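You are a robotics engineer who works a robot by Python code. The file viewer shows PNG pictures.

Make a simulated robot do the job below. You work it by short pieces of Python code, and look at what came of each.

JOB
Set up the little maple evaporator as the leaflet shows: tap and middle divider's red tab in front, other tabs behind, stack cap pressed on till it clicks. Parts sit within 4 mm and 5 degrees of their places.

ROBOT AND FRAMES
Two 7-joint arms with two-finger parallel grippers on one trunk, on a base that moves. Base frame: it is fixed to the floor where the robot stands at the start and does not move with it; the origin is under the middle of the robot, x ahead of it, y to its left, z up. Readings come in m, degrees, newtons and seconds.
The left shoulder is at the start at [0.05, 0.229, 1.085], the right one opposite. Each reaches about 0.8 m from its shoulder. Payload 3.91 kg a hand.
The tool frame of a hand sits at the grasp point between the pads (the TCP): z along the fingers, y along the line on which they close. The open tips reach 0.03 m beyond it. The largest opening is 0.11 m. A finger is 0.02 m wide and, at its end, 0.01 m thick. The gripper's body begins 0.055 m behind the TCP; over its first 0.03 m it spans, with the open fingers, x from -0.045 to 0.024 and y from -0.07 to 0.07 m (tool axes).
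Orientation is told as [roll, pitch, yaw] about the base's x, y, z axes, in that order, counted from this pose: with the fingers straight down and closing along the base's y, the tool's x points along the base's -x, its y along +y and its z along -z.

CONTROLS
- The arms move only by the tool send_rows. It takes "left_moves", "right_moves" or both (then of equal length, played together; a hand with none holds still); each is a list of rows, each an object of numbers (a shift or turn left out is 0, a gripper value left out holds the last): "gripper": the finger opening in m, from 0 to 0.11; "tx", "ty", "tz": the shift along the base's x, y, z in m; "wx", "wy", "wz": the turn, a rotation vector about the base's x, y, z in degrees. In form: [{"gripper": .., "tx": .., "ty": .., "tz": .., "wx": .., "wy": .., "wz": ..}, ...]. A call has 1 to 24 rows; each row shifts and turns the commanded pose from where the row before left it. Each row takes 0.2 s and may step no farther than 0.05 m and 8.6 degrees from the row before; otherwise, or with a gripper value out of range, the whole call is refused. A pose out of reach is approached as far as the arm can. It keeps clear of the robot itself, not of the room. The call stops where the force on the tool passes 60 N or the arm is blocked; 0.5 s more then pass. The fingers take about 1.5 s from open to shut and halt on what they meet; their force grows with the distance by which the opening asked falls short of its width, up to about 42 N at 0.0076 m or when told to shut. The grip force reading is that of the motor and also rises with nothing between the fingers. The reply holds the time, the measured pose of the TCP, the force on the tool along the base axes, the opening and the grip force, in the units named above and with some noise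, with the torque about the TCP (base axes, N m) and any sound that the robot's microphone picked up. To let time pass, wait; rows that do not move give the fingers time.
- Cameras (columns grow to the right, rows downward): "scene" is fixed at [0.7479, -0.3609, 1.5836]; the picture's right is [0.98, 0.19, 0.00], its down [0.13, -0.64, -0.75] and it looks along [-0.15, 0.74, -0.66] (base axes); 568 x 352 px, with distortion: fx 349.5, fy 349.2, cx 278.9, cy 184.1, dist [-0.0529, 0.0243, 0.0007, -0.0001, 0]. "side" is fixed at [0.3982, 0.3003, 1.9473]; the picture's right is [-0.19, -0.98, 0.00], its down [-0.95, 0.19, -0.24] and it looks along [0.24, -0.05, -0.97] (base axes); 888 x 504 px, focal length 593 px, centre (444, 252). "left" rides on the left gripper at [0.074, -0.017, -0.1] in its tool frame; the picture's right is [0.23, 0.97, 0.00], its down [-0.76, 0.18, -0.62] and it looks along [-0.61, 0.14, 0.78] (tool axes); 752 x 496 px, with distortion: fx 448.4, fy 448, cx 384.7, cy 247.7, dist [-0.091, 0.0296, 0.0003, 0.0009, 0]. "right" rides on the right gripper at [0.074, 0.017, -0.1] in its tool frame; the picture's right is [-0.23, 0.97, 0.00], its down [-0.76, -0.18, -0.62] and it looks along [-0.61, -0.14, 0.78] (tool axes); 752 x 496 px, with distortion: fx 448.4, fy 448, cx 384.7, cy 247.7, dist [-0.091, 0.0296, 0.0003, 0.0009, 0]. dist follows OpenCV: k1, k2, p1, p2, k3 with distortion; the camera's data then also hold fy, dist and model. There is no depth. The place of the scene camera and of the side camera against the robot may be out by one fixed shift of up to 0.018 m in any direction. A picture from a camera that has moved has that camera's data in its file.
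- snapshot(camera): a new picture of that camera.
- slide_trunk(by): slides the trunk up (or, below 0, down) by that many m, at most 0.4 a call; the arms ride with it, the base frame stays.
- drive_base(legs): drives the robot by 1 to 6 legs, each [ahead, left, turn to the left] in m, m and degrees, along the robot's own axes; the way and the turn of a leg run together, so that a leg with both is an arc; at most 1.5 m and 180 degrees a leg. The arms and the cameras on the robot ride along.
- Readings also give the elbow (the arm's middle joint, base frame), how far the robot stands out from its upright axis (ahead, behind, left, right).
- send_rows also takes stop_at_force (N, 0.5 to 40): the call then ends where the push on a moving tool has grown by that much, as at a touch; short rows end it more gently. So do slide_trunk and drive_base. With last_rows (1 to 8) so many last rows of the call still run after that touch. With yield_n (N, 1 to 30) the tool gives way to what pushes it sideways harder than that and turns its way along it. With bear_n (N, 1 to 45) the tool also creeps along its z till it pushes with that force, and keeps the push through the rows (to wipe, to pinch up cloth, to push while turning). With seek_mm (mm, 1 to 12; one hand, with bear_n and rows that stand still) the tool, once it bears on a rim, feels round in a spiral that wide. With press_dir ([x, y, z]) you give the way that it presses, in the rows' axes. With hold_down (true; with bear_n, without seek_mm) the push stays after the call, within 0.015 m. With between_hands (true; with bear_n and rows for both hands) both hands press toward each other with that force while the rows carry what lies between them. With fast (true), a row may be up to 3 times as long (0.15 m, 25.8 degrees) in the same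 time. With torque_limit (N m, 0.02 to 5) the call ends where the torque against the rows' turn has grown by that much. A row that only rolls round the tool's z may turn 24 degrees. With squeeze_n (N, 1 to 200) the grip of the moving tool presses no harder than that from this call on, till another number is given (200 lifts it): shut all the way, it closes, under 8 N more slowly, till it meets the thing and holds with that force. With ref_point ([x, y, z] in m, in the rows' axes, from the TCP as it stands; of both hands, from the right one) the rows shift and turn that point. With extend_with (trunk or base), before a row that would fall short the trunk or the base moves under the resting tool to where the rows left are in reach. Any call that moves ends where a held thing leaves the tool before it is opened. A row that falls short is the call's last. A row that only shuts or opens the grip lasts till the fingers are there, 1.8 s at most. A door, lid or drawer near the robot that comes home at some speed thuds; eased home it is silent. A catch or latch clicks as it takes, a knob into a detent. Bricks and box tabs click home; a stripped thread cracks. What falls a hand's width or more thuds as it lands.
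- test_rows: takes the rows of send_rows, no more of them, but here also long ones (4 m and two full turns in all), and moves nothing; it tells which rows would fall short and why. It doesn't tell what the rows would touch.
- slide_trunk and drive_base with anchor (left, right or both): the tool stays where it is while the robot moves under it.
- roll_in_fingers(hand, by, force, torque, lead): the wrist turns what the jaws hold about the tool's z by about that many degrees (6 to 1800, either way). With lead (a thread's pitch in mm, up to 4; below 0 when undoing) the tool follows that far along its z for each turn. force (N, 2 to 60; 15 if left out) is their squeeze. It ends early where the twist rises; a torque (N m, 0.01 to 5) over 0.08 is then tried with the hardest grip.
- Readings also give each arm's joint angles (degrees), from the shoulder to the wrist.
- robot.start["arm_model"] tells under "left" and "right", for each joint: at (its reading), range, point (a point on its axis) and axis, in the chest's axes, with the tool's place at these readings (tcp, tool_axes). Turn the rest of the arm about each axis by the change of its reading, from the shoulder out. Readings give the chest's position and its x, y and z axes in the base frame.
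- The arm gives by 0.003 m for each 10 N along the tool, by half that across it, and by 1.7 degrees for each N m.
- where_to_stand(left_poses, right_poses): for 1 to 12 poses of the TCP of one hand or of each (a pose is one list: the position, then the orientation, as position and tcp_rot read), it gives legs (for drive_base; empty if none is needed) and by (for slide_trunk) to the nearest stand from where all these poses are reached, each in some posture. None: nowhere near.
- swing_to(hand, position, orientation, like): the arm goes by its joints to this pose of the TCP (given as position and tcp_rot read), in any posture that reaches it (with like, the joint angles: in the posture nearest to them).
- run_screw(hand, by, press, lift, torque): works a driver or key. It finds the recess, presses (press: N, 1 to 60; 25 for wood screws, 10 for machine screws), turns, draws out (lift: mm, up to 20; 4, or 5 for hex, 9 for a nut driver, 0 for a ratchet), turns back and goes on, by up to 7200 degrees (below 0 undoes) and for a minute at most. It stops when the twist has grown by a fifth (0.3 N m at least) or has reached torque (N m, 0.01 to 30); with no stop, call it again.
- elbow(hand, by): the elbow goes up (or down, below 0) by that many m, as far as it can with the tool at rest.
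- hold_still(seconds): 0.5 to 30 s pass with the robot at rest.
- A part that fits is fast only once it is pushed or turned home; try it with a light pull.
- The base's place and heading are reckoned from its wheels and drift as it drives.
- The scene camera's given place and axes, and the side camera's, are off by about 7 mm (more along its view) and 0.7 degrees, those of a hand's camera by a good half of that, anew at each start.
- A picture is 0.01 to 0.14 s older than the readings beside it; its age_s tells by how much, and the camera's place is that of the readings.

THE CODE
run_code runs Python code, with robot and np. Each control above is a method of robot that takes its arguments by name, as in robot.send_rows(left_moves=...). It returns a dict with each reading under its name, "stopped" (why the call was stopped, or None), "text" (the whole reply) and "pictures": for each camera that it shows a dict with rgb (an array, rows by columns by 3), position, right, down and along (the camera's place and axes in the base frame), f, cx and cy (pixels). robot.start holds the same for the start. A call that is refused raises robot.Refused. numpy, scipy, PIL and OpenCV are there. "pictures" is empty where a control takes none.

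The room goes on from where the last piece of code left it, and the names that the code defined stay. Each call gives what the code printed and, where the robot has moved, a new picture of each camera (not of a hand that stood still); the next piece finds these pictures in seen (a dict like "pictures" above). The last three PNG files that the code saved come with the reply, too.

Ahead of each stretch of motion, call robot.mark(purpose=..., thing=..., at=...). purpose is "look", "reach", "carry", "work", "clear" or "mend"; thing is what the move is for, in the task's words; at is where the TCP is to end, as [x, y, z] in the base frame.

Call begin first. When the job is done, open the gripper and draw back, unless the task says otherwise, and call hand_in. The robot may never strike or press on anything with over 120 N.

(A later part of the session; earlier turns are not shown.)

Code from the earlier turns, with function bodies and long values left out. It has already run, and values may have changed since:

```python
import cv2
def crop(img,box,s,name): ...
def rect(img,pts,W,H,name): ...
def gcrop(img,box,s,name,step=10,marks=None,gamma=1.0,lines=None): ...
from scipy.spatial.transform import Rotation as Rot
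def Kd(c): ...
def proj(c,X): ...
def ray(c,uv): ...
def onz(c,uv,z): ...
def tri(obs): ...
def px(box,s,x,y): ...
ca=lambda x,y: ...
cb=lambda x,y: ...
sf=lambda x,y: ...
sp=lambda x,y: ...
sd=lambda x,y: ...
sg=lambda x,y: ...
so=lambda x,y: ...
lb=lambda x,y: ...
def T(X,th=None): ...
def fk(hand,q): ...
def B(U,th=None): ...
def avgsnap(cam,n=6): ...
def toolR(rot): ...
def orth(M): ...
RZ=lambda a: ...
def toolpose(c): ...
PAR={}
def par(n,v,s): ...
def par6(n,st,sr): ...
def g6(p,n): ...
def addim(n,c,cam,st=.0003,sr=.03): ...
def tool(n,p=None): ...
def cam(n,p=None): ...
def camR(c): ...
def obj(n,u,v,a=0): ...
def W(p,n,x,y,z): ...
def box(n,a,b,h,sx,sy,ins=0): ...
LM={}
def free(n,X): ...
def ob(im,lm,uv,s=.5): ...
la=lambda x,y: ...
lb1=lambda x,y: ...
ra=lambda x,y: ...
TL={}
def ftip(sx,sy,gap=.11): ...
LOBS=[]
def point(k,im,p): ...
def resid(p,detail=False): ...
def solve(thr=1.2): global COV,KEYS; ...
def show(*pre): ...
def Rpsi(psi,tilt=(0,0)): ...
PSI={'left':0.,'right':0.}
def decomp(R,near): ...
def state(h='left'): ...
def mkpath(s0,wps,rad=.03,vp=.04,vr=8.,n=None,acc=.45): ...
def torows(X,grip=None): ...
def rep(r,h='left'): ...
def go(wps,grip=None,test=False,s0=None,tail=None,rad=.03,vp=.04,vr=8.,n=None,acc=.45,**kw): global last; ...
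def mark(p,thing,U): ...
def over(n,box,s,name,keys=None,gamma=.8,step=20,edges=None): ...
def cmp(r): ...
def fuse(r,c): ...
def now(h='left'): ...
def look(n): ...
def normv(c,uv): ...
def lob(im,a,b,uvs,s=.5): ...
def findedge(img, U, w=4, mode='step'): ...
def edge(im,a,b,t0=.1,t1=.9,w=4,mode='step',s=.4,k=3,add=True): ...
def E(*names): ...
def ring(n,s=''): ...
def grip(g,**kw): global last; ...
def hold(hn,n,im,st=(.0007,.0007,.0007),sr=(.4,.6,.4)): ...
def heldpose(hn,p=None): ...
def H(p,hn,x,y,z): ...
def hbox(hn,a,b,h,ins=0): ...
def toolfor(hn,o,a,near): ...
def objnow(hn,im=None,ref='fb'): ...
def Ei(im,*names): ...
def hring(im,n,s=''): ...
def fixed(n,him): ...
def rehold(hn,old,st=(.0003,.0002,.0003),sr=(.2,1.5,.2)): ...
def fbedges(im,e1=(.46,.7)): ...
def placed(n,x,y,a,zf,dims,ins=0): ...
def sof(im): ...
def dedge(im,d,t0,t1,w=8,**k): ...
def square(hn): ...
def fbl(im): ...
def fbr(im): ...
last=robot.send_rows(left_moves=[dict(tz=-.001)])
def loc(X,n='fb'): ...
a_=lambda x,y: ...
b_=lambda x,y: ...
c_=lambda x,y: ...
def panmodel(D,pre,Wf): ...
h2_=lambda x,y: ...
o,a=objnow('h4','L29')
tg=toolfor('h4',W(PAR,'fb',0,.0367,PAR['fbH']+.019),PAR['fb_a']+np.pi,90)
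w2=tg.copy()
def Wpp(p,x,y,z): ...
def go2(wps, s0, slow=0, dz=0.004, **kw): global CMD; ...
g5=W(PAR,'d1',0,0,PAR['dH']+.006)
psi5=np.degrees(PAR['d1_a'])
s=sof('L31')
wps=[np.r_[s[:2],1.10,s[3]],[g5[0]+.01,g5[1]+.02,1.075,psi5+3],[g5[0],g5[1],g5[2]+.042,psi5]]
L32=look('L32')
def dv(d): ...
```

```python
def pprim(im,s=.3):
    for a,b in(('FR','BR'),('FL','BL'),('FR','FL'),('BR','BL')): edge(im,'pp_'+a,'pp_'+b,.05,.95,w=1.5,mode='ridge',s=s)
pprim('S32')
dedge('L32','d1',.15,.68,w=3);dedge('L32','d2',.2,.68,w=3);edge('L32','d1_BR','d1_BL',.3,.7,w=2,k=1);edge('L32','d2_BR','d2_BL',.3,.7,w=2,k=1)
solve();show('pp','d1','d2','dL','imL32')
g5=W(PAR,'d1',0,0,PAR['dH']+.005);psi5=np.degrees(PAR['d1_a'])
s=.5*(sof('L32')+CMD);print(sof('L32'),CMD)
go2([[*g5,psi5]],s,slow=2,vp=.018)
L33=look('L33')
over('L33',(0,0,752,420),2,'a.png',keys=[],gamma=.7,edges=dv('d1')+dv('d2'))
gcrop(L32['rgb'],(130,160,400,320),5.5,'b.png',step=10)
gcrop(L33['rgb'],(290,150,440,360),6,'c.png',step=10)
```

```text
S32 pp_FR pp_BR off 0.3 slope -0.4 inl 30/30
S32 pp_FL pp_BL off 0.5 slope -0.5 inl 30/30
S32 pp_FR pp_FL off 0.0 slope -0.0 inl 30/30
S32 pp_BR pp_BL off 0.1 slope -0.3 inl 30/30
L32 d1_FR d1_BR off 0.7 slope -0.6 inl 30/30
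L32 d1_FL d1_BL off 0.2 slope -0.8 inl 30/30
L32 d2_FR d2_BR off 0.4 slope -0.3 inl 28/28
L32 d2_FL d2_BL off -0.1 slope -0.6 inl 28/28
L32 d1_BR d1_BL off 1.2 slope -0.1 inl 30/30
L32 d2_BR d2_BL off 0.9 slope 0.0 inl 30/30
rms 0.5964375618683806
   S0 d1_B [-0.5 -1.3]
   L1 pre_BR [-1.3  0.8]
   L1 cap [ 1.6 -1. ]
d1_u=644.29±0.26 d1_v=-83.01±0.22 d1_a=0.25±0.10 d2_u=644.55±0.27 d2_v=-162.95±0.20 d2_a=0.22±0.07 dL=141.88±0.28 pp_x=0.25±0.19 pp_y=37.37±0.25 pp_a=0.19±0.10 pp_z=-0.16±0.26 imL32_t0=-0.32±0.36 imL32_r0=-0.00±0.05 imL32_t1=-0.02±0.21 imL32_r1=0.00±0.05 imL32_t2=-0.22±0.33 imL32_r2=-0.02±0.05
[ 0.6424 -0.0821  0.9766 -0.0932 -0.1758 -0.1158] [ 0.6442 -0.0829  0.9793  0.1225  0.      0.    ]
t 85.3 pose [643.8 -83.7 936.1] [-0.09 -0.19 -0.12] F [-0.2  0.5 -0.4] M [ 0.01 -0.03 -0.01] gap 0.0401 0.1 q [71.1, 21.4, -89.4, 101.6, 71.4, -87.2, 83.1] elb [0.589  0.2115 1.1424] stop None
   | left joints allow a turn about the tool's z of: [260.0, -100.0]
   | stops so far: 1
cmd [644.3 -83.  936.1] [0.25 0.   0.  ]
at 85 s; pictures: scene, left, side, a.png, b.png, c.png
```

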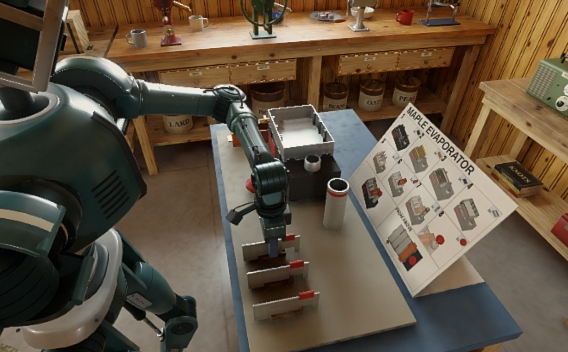

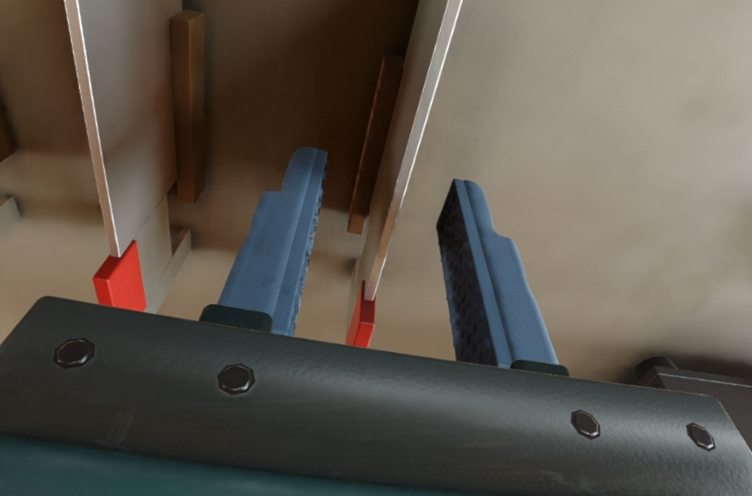

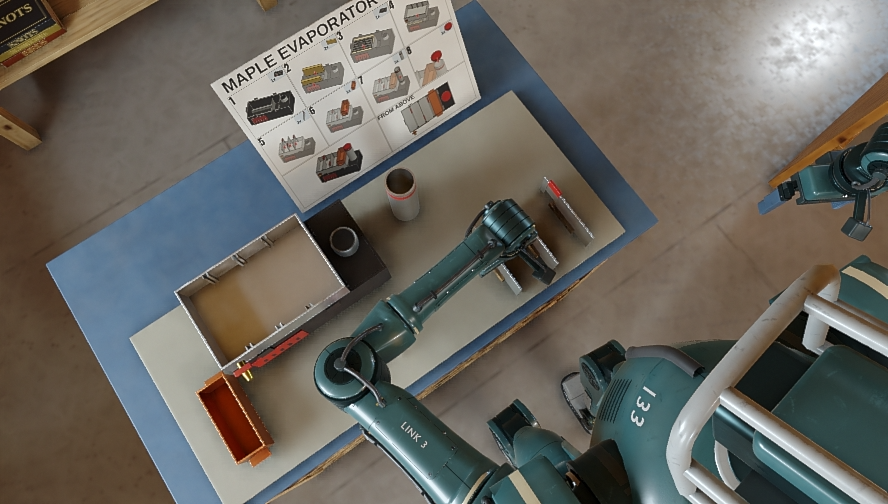

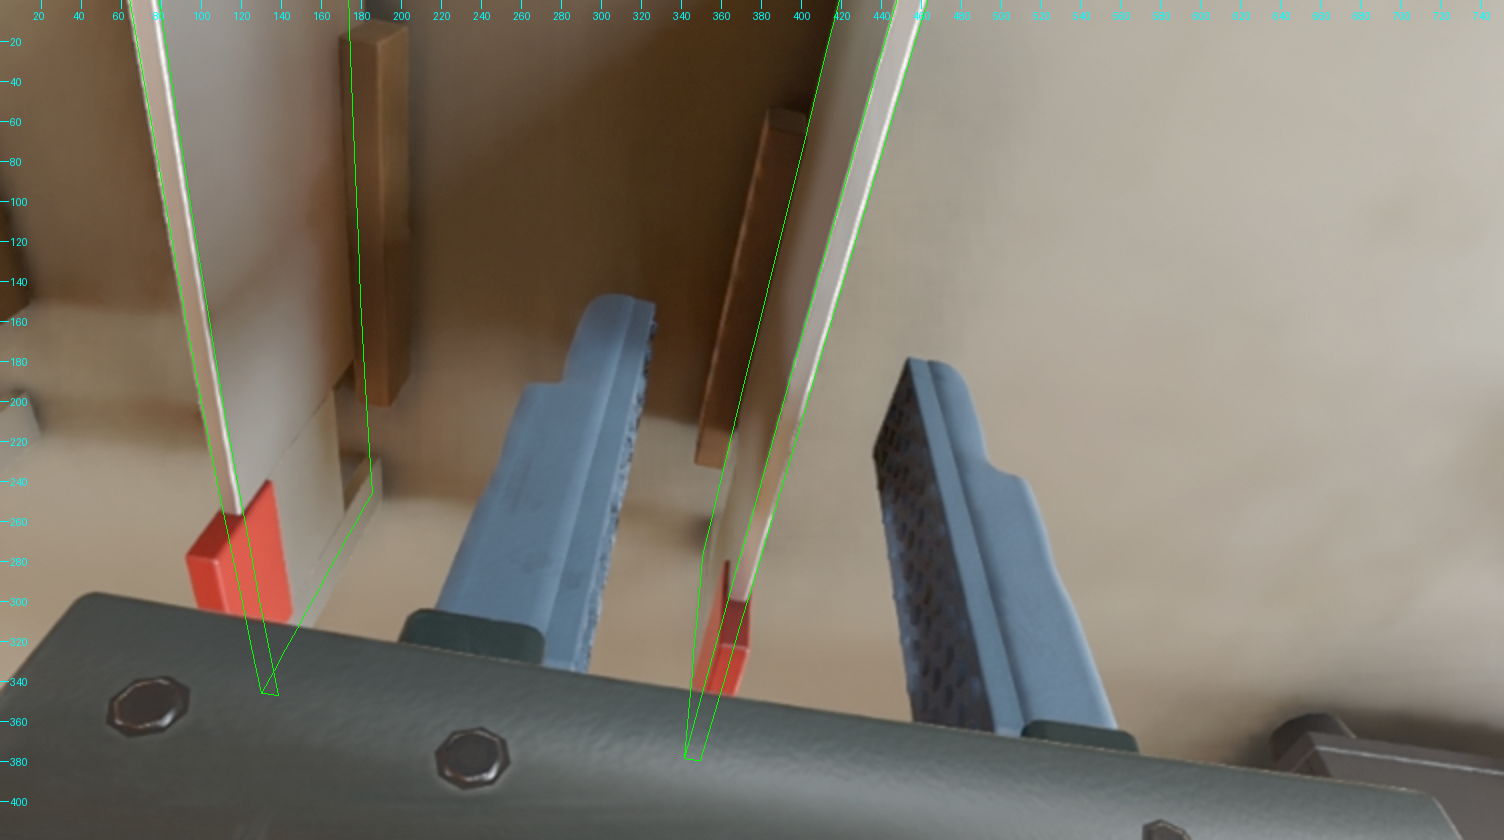

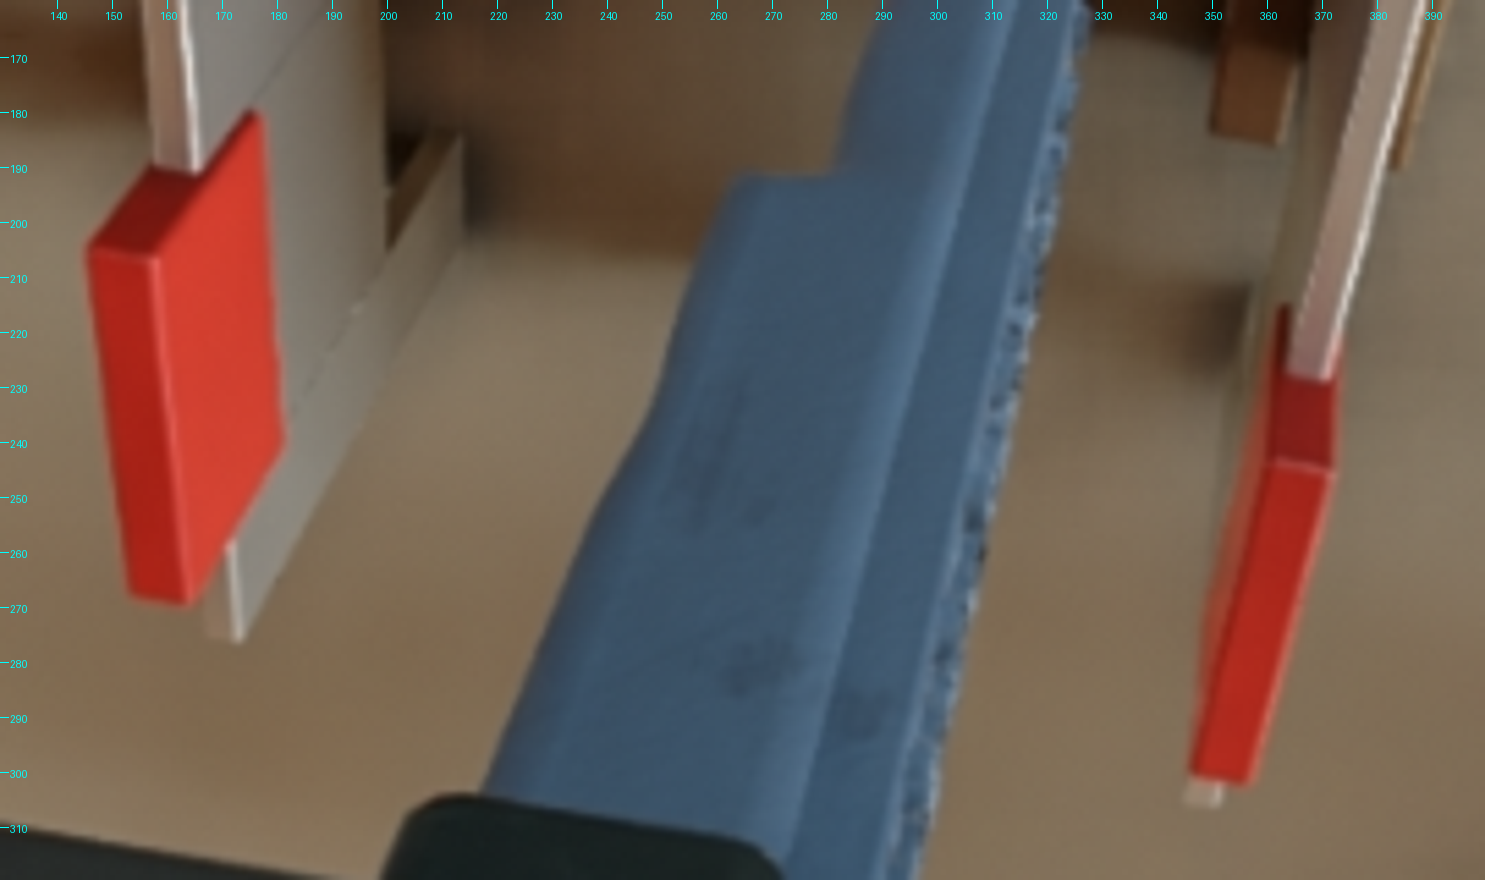

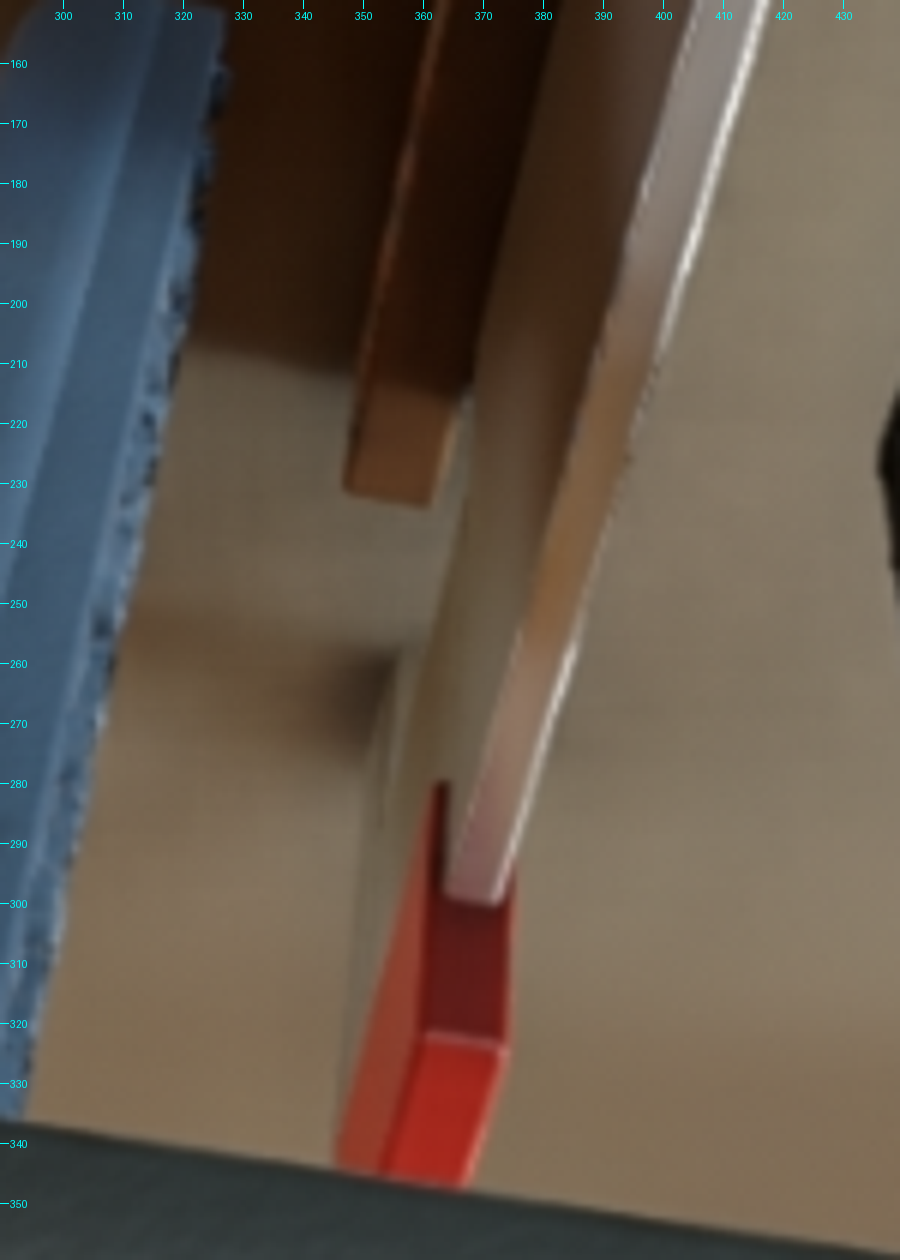

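```python
for n,v in dict(tabX=.029,tabX2=.059,tabH=.008).items(): par(n,v,.003)
def tabs(D,d,Wf):
    D[d+'_tj']=lambda p:Wf(p,p['tabX'],0,p['dH']);D[d+'_tn']=lambda p:Wf(p,p['tabX'],0,p['dH']+p['tabH']);D[d+'_tf']=lambda p:Wf(p,p['tabX2'],0,p['dH']+p['tabH'])
for d in('d1','d2','d3'): tabs(LM,d,lambda p,x,y,z,d=d:W(p,d,x,y,z))
b_=lambda x,y:px((130,160),5.5,x,y);c_=lambda x,y:px((290,150),6,x,y)
for k,uv in dict(d2_tj=b_(176,171),d2_tn=b_(123,251),d2_tf=b_(160,602),d1_tj=b_(1308,378),d1_tn=b_(1301,465),d1_tf=b_(1223,782)).items(): ob('L32',k,uv,.5)
ob('L33','d1_tj',c_(474,902),.5);ob('L33','d1_tn',c_(464,1042),.5);ob('L33','d2_tj',h2_(231,512),.8);ob('L33','d2_tn',h2_(203,556),.8)
dedge('L33','d1',.15,.5,w=3);dedge('L33','d2',.2,.68,w=4)
solve();show('tab','d1','imL33')
s33=sof('L33')
grip(0)
def holddiv(hn,d,im):
    hold(hn,d,im,st=(.0003,.0002,.0003),sr=(.15,.2,.1));square(hn);hbox(hn,'dL','dT','dH');tabs(TL,hn,lambda p,x,y,z:H(p,hn,x,y,z))
holddiv('h5','d1','L33')
def slotgoal(hn,i,z,flip=False,near=0): return toolfor(hn,Wpp(PAR,0,PAR[f's{i}'],z),PAR['fb_a']+PAR['pp_a']+(np.pi if flip else 0),near)
def sloterr(hn,i,im):
    t,R=tool(im); to,Ro=heldpose(hn); Q=RZ(-PAR['fb_a']-PAR['pp_a'])
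    return Q@(t+R@to-Wpp(PAR,0,PAR[f's{i}'],0))*1000, Rot.from_matrix(Q@R@Ro).as_euler('zxy',degrees=True)
tg=slotgoal('h5',0,PAR['panH']+.006);print(tg)
if .0015<last['left_finger_gap']<.005:
    s=.5*(s33+CMD)
    mark('carry','first divider',slotgoal('h5',0,.003))
    go2([np.r_[s[:2],1.13,s[3:]],np.r_[tg[:2],1.135,tg[3:]],tg],s,slow=4,dz=.003,rad=[.11,.03],vp=.046)
    L34=look('L34');fixed('34','L34');print(sloterr('h5',0,'L34'))
    over('L34',(0,0,752,420),2,'a.png',keys=['pps'],gamma=.7,edges=ring('ppo')+ring('ppi')+hring('L34','h5','b'))
    over('C34',(250,60,350,180),10,'b.png',keys=[],gamma=.7,edges=hring('C34','h5','b')+hring('C34','h5'))
```

```text
L33 d1_FR d1_BR off 0.5 slope -0.3 inl 30/30
L33 d1_FL d1_BL off 0.6 slope -0.5 inl 25/30
L33 d2_FR d2_BR off 1.3 slope -0.0 inl 26/30
L33 d2_FL d2_BL off 1.0 slope -0.6 inl 30/30
rms 0.5955084847686177
   S0 d1_B [-0.5 -1.3]
   L1 pre_BR [-1.3  0.8]
   L1 cap [ 1.6 -1. ]
   L33 d2_tn [-1.3  0.4]
d1_u=644.28±0.24 d1_v=-83.02±0.20 d1_a=0.29±0.07 imL33_t0=0.10±0.31 imL33_r0=-0.01±0.05 imL33_t1=0.15±0.19 imL33_r1=-0.00±0.05 imL33_t2=-0.17±0.24 imL33_r2=0.00±0.04 tabX=26.05±0.24 tabX2=57.82±0.32 tabH=9.89±0.16
t 86.3 pose [644.  -83.5 936.3] [ 0.21 -0.17 -0.06] F [-0.4  0.4  0.1] M [ 0.04  0.   -0.02] gap 0.0024 42.1 q [71.0, 21.4, -89.3, 101.6, 71.4, -87.3, 83.4] elb [0.589  0.2115 1.1424] stop None
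   | left_mean force: [0.0, -0.04, 0.07]
   | right_mean force: [0.22, 0.01, 0.2]
   | left joints allow a turn about the tool's z of: [260.0, -100.0]
   | stops so far: 1
held [-0.2341  0.8031 64.8146]
[ 0.8021  0.3345  1.0918  0.3945  0.0008 -0.1202]
t 90.8 pose [ 802.4  334.1 1091.7] [ 0.65 -0.19 -0.04] F [ 0.5 -0.  -0.5] M [-0.04  0.03  0.02] gap 0.0023 41.9 q [88.6, 56.0, -79.4, 64.0, 85.3, -98.1, 10.9] elb [0.5064 0.3687 1.2368] stop None
   | left joints allow a turn about the tool's z of: [180.0, -160.0]
   | stops so far: 1
cmd [ 802.1  334.5 1091.8] [ 0.39  0.   -0.12]
(array([ 0.2491, -0.6663, 55.784 ]), array([ 0.2572, -0.1894,  0.0832]))
at 91 s; pictures: scene, left, side, a.png, b.png
```

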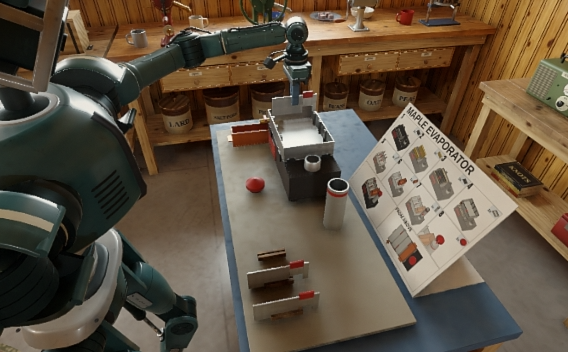

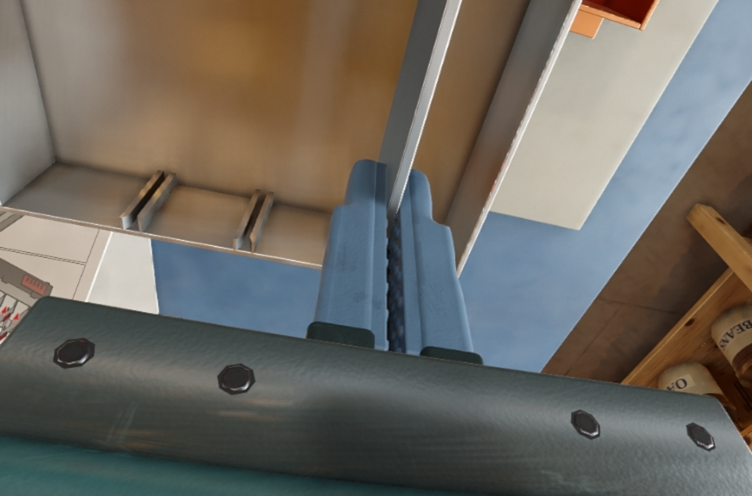

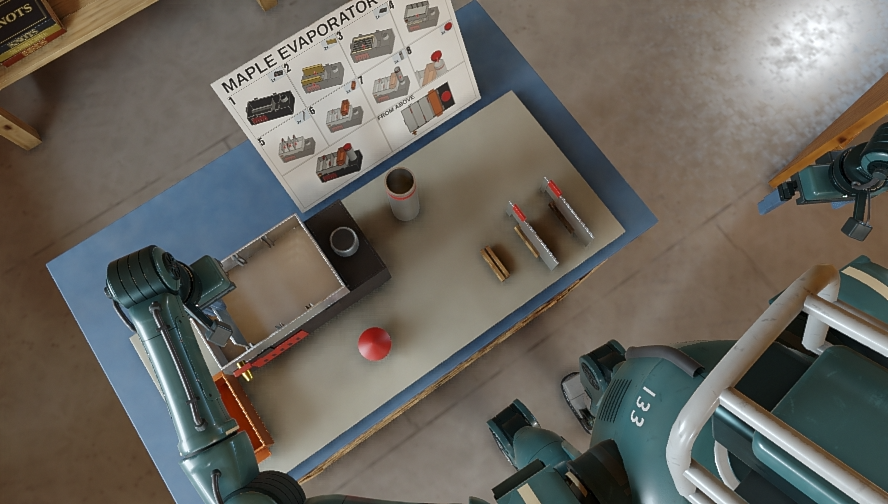

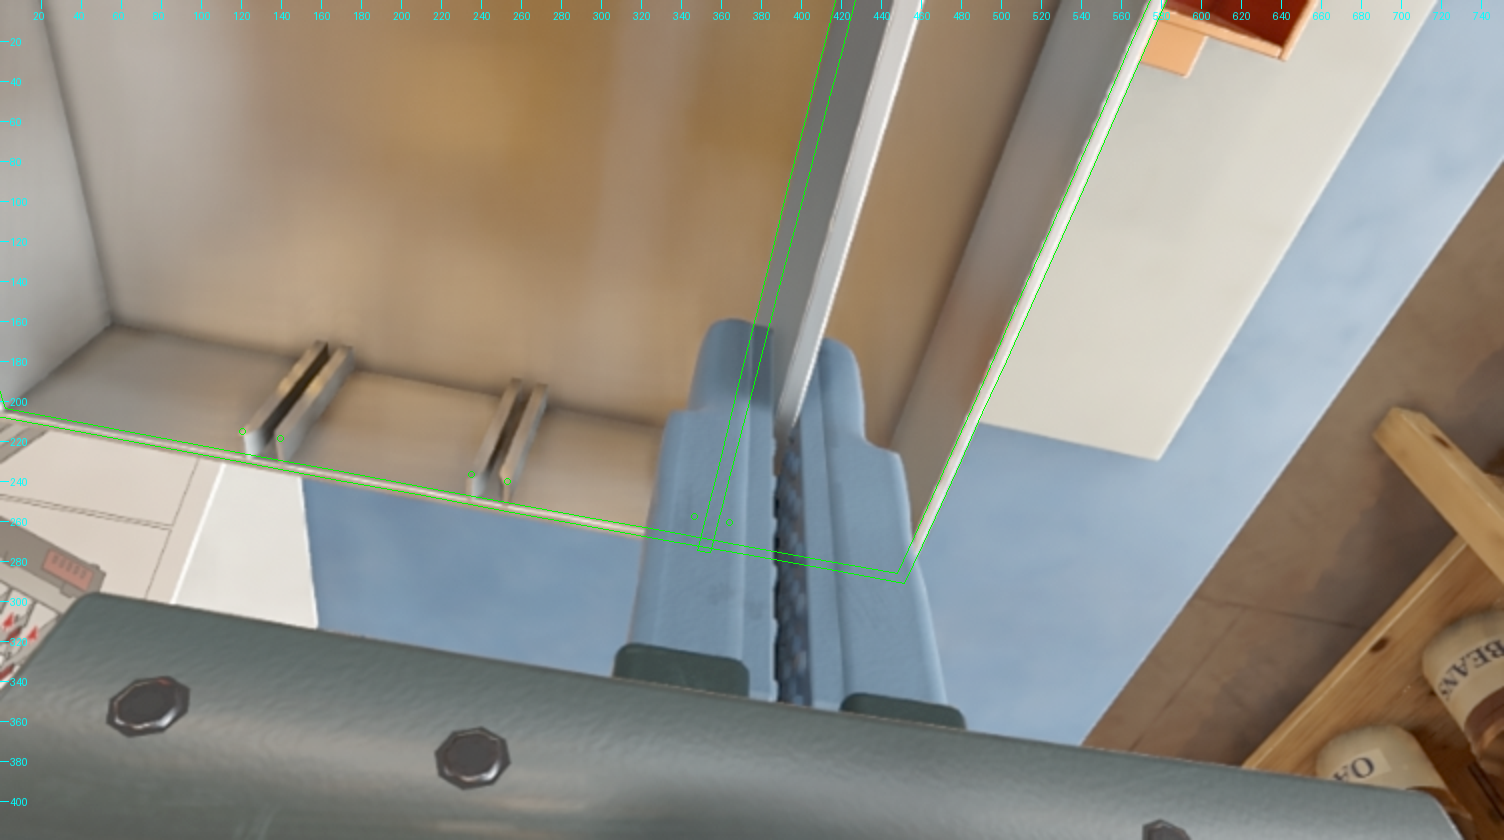

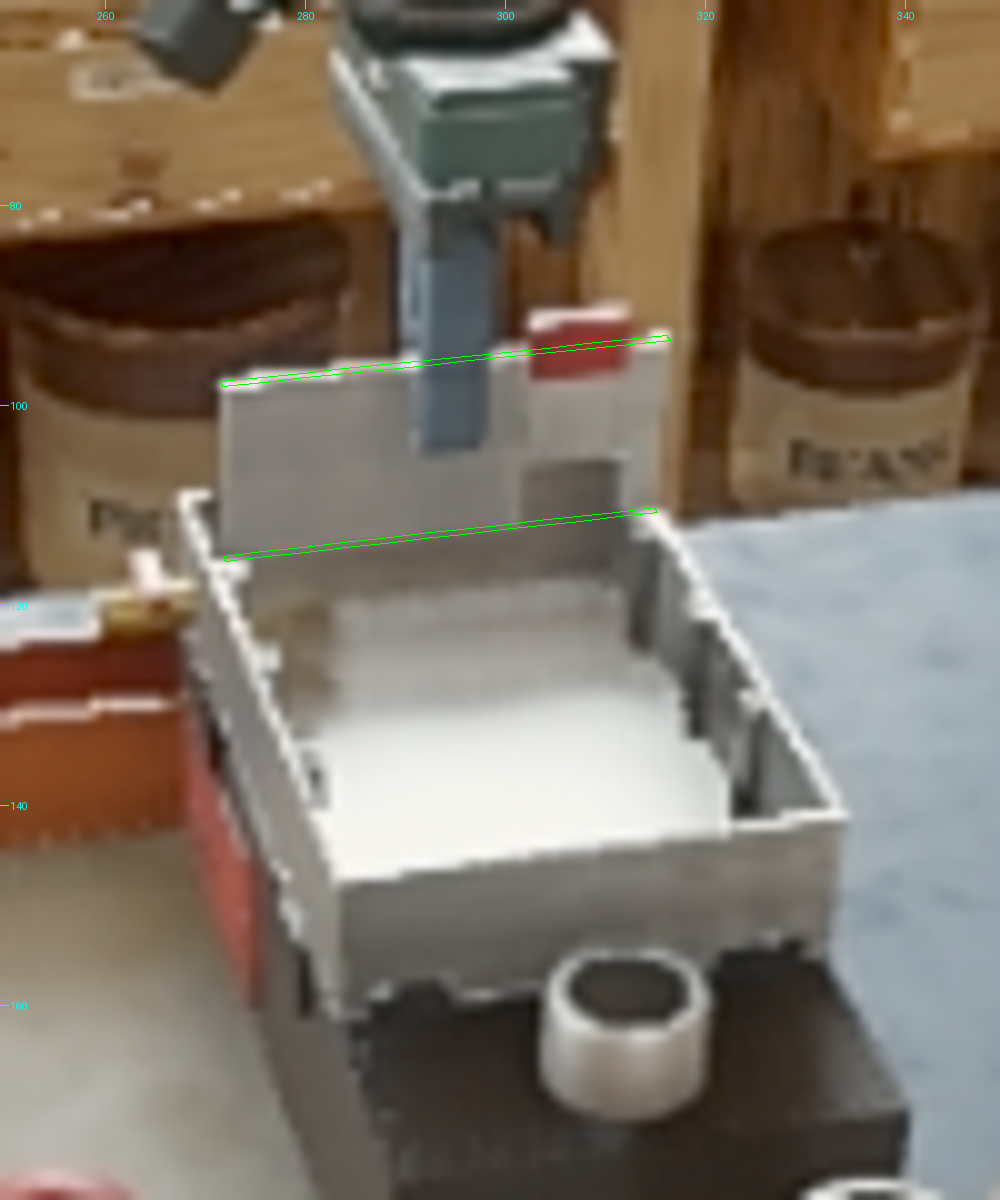

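```python
edge('L34','ppo_FR','ppo_FL',.32,.6,w=2.5);edge('L34','ppi_FR','ppi_FL',.77,.97,w=2);edge('L34','ppo_FR','ppo_BR',.1,.28,w=3,k=2);edge('L34','ppi_FR','ppi_BR',.1,.8,w=3)
edge('L34','h5_FL','h5_BL',.15,.42,w=3);edge('L34','h5_FRb','h5_BRb',.2,.55,w=3)
ob('L34','mat_BL',h2_(1159,461),.8);ob('L34','pre_BL',h2_(1282,56),.8)
solve();o,a=sloterr('h5',0,'L34');print(o,a);show('pp','h5','imL34')
def insert(hn,i,im,flip=False,gain=.6):
    s=sof(im);tg=slotgoal(hn,i,PAR['panH']+.003,flip,PSI['left']);d=tg-s;print('corr',d)
    w1=s+gain*d;w1[2]=tg[2];w2=w1.copy();w2[2]-=PAR['panH']+.0015
    go([w1,w2],s0=s,rad=.001,vp=.005,stop_at_force=5)
if np.abs(o[:2]).max()<1.5:
    insert('h5',0,'L34')
    L35=look('L35');fixed('35','L35');print(sloterr('h5',0,'L35'))
    over('C35',(250,60,350,180),10,'b.png',keys=[],gamma=.7,edges=hring('C35','h5'))
```

```text
L34 ppo_FR ppo_FL off 1.2 slope -0.3 inl 30/30
L34 ppi_FR ppi_FL off -1.6 slope -0.3 inl 30/30
L34 ppo_FR ppo_BR off -0.1 slope -0.1 inl 30/30
L34 ppi_FR ppi_BR off -0.6 slope -1.1 inl 29/30
L34 h5_FL h5_BL off -0.1 slope -0.2 inl 30/30
L34 h5_FRb h5_BRb off -0.4 slope 0.1 inl 30/30
rms 0.6285236109269021
   S0 d1_B [-0.5 -1.3]
   L1 pre_BR [-1.5  1. ]
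   L1 cap [ 1.6 -1. ]
   L28 h4s1_BR [-1.2 -0.1]
   L33 d2_tn [-1.3  0.4]
   L34 ppo_FR-ppo_FL [0.8 1.  1.2]
[ 0.3602 -0.3935 56.1782] [-0.057  -0.0599  0.0793]
pp_x=0.11±0.19 pp_y=37.33±0.23 pp_a=0.46±0.07 pp_z=-0.26±0.26 h5_t0=0.00±0.30 h5_r0=-0.08±0.09 h5_t1=0.05±0.10 h5_r1=-0.01±0.20 h5_t2=0.01±0.29 h5_r2=-0.01±0.08 imL34_t0=-0.28±0.34 imL34_r0=0.05±0.05 imL34_t1=0.01±0.30 imL34_r1=0.01±0.05 imL34_t2=0.28±0.37 imL34_r2=-0.06±0.04
corr [-0.0005  0.0003 -0.0034  0.0569  0.0609 -0.0787]
t 94.1 pose [ 801.   333.6 1039.8] [ 0.62 -0.18 -0.11] F [-0.3  1.   0.6] M [ 0.01 -0.    0.03] gap 0.0023 42.0 q [82.5, 56.7, -79.3, 65.1, 84.6, -92.1, 11.2] elb [0.5008 0.3701 1.2194] stop stopped in row 13 (left hand): the force on the tool changed by as much as was asked; the commanded pose now lies on the row's line, as far along as the tool got
   | left joints allow a turn about the tool's z of: [180.0, -160.0]
   | stops so far: 1
   | stopped in row 13 (left hand): the force on the tool changed by as much as was asked; the commanded pose now lies on the row's line, as far along as the tool got
(array([-0.7205, -0.8566,  4.0007]), array([-0.0268, -0.1048,  0.0031]))
at 94 s; pictures: scene, left, side, b.png
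```

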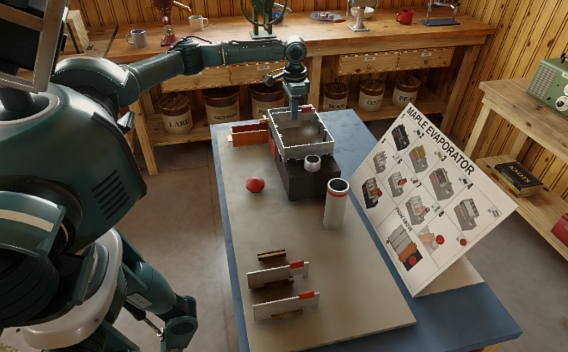

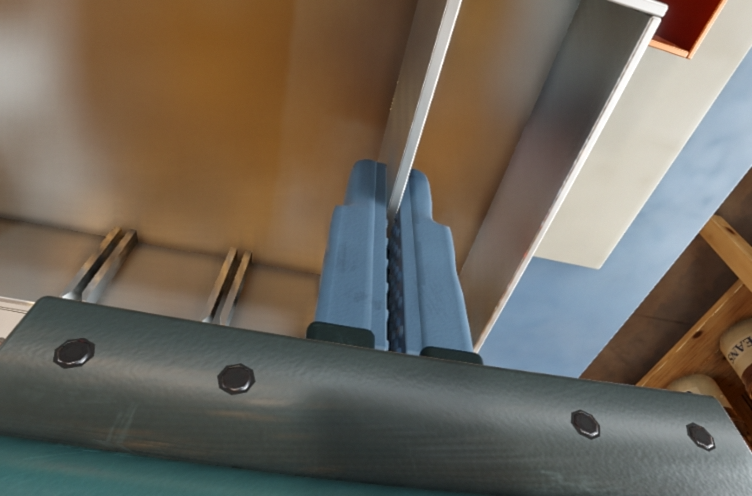

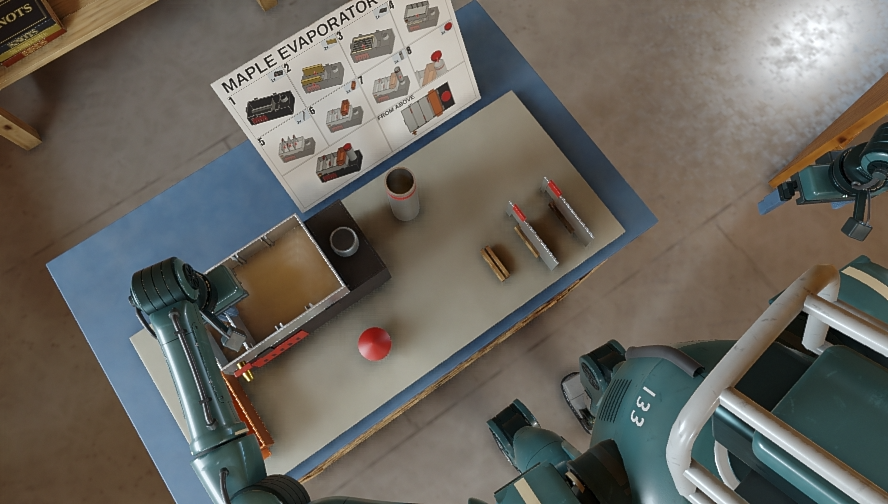

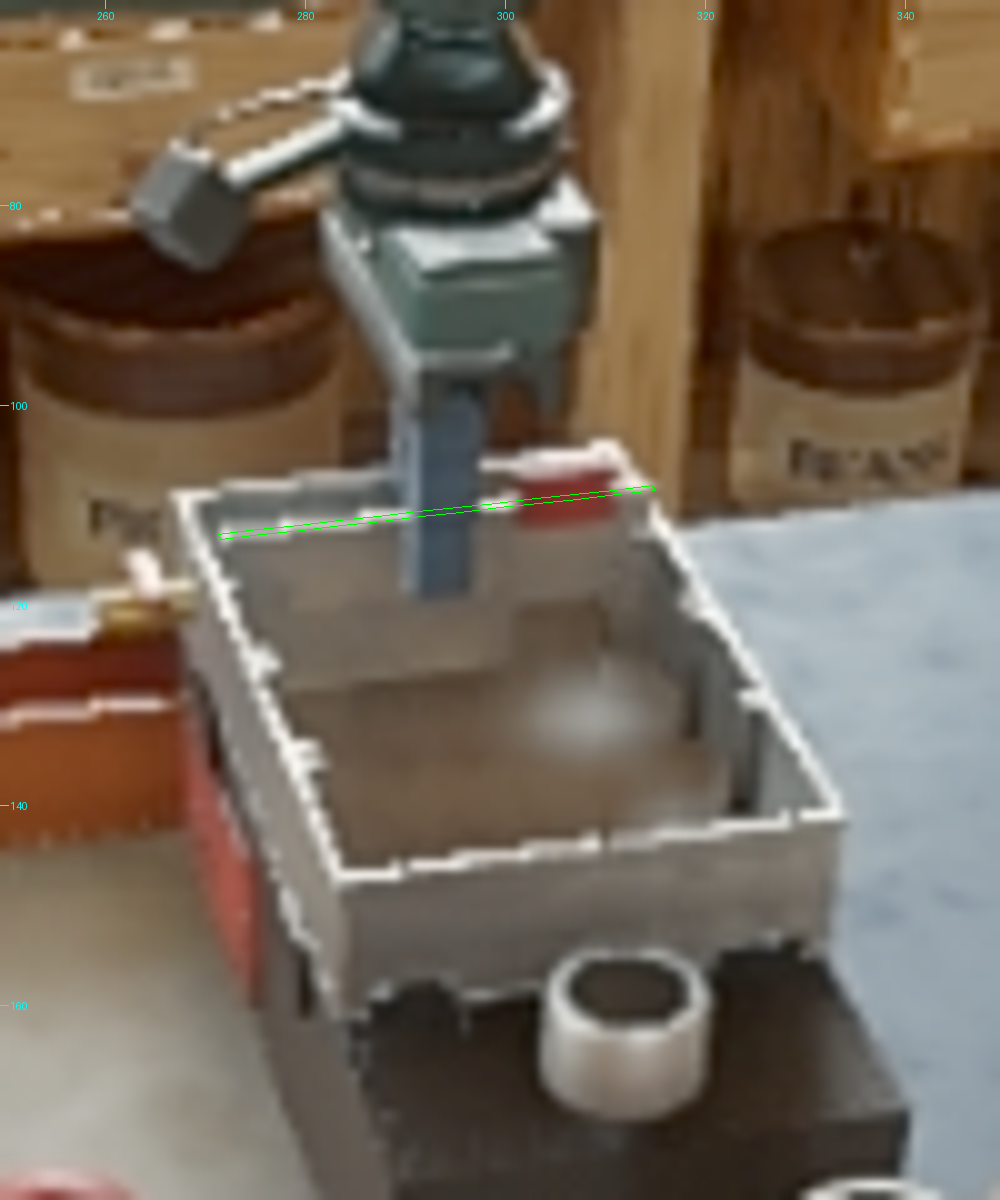

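```python
mark('clear','first divider',state()+[0,0,.055,0,0,0]);grip(.02)
L36=look('L36');edge('L36','ppo_FR','ppo_BR',.1,.4,w=4,k=2);edge('L36','ppi_FR','ppi_BR',.1,.95,w=4);edge('L36','ppi_BR','ppi_BL',.01,.06,w=4,k=2);solve()
s=sof('L36');go2([s+[0,0,.058,0,0,0]],s,vp=.035,acc=.7)
g6=W(PAR,'d2',0,0,PAR['dH']+.005);psi6=np.degrees(PAR['d2_a'])-180
mark('reach','middle divider',g6)
wps=[[g6[0]+.012,g6[1]+.03,1.07,psi6+12],[g6[0],g6[1],g6[2]+.05,psi6]]
go2(wps,CMD,rad=.06,grip={4:.03},vp=.046,vr=8.5,acc=.7,test=True)
go2(wps,CMD,rad=.06,grip={4:.03},vp=.046,vr=8.5,acc=.7)
L37=look('L37');fixed('37','L37')
over('L37',(0,0,752,420),2,'a.png',keys=['d2_t','d3_t'],gamma=.7,edges=dv('d3')+dv('d2'))
over('S37',(160,190,400,400),6,'c.png',keys=[],gamma=.7)
```

```text
t 94.9 pose [ 800.8  333.7 1039.5] [ 0.62 -0.18 -0.03] F [ 0.5  0.4 -0.9] M [-0.02 -0.    0.03] gap 0.0202 0.1 q [82.4, 56.7, -79.3, 65.1, 84.6, -92.1, 11.2] elb [0.5008 0.3701 1.2194] stop None
   | left_mean force: [0.12, 0.06, 0.14]
   | right_mean force: [-0.08, 0.24, 0.19]
   | left joints allow a turn about the tool's z of: [180.0, -160.0]
   | stops so far: 1
L36 ppo_FR ppo_BR off -1.2 slope -2.7 inl 18/29
L36 ppi_FR ppi_BR off -0.8 slope -0.0 inl 15/30
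L36 ppi_BR ppi_BL off -0.4 slope 0.3 inl 19/19
rms 0.6486296630481221
   S0 d1_B [-0.5 -1.3]
   L1 pre_BR [-1.5  1. ]
   L1 cap [ 1.6 -1. ]
   L28 h4s1_BR [-1.2 -0.1]
   L33 d2_tn [-1.3  0.4]
   L34 ppo_FR-ppo_FL [0.8 1.  1.2]
   L36 ppo_FR-ppo_BR [ 0.8 -1.8]
t 96.0 pose [ 800.5  333.2 1098.3] [ 0.58 -0.17 -0.09] F [-0.1 -0.5  0.1] M [-0.   -0.01  0.01] gap 0.0202 0.1 q [88.0, 56.2, -77.0, 64.7, 84.2, -99.7, 11.2] elb [0.506  0.3702 1.2384] stop None
   | left joints allow a turn about the tool's z of: [180.0, -160.0]
   | stops so far: 1
cmd [ 800.8  333.9 1097.6] [ 0.62 -0.18 -0.03]
23 rows; every row is in reach
t 101.0 pose [ 644.3 -161.6  984.7] [-179.99   -0.33    0.14] F [1.1 0.8 0. ] M [-0.02  0.02  0.02] gap 0.0301 0.1 q [78.3, 7.6, -89.3, 91.9, 78.5, -89.2, -93.1] elb [0.6105 0.1406 1.1807] stop None
   | left joints allow a turn about the tool's z of: [80.0, -270.0]
   | stops so far: 1
cmd [ 644.5 -163.   986.1] [-179.78    0.      0.  ]
Traceback (most recent call last):
  File "code53", line 11, in <module>
    over('L37',(0,0,752,420),2,'a.png',keys=['d2_t','d3_t'],gamma=.7,edges=dv('d3')+dv('d2'))
    ~~~~^^^^^^^^^^^^^^^^^^^^^^^^^^^^^^^^^^^^^^^^^^^^^^^^^^^^^^^^^^^^^^^^^^^^^^^^^^^^^^^^^^^^^
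  File "code14", line 9, in over
    c=cam(n); ks=[k for k in LM if keys is None or any(k.startswith(q) for q in keys)]
  File "code12", line 30, in cam
    c=IM[n]; h=c['cam']; dt,dR=g6(p,h)
                               ~~^^^^^
TypeError: 'numpy.ndarray' object is not callable
at 101 s; pictures: scene, left, side
```

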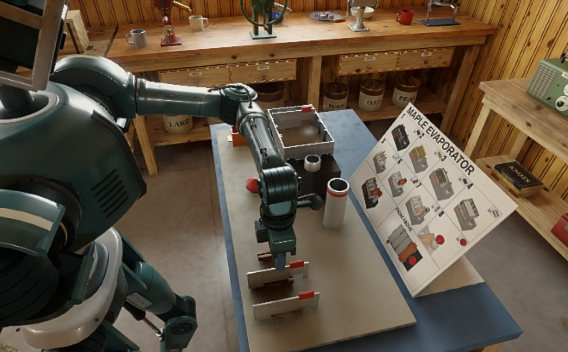

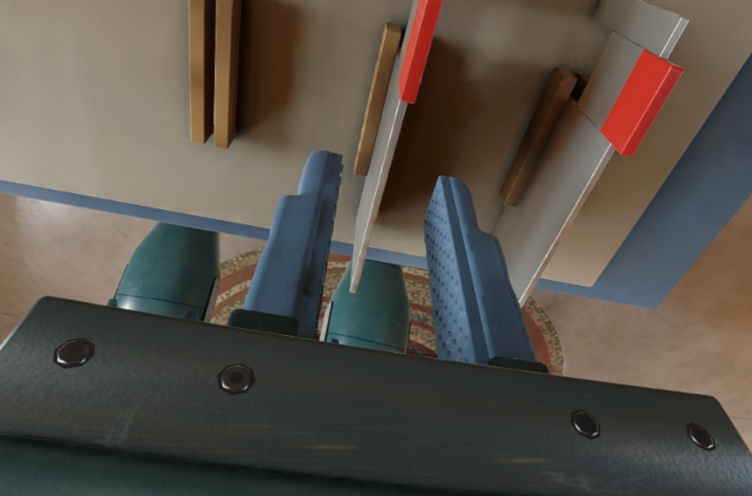

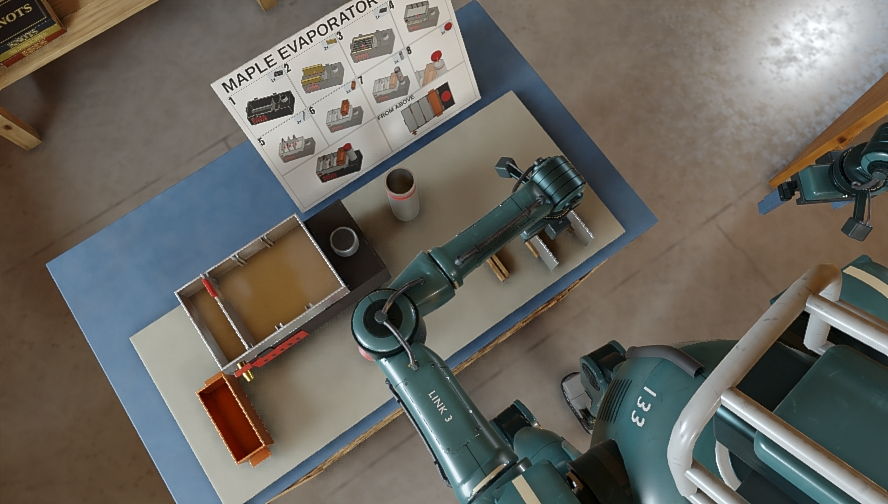

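```python
def g6(p,n): return np.array([p[f'{n}_t{i}'] for i in range(3)]), cv2.Rodrigues(np.array([p[f'{n}_r{i}'] for i in range(3)]))[0]
LOBS[:]=[o for o in LOBS if not(o[0]=='L36' and o[1] in('ppo_FR','ppi_FR'))]
over('L37',(0,0,752,420),2,'a.png',keys=['d2_t','d3_t'],gamma=.7,edges=dv('d3')+dv('d2'))
gcrop(L37['rgb'],(320,70,460,310),6,'b.png',step=10)
gcrop(L37['rgb'],(570,0,710,170),7,'c.png',step=10)
```

```text
at 101 s; pictures: a.png, b.png, c.png
```

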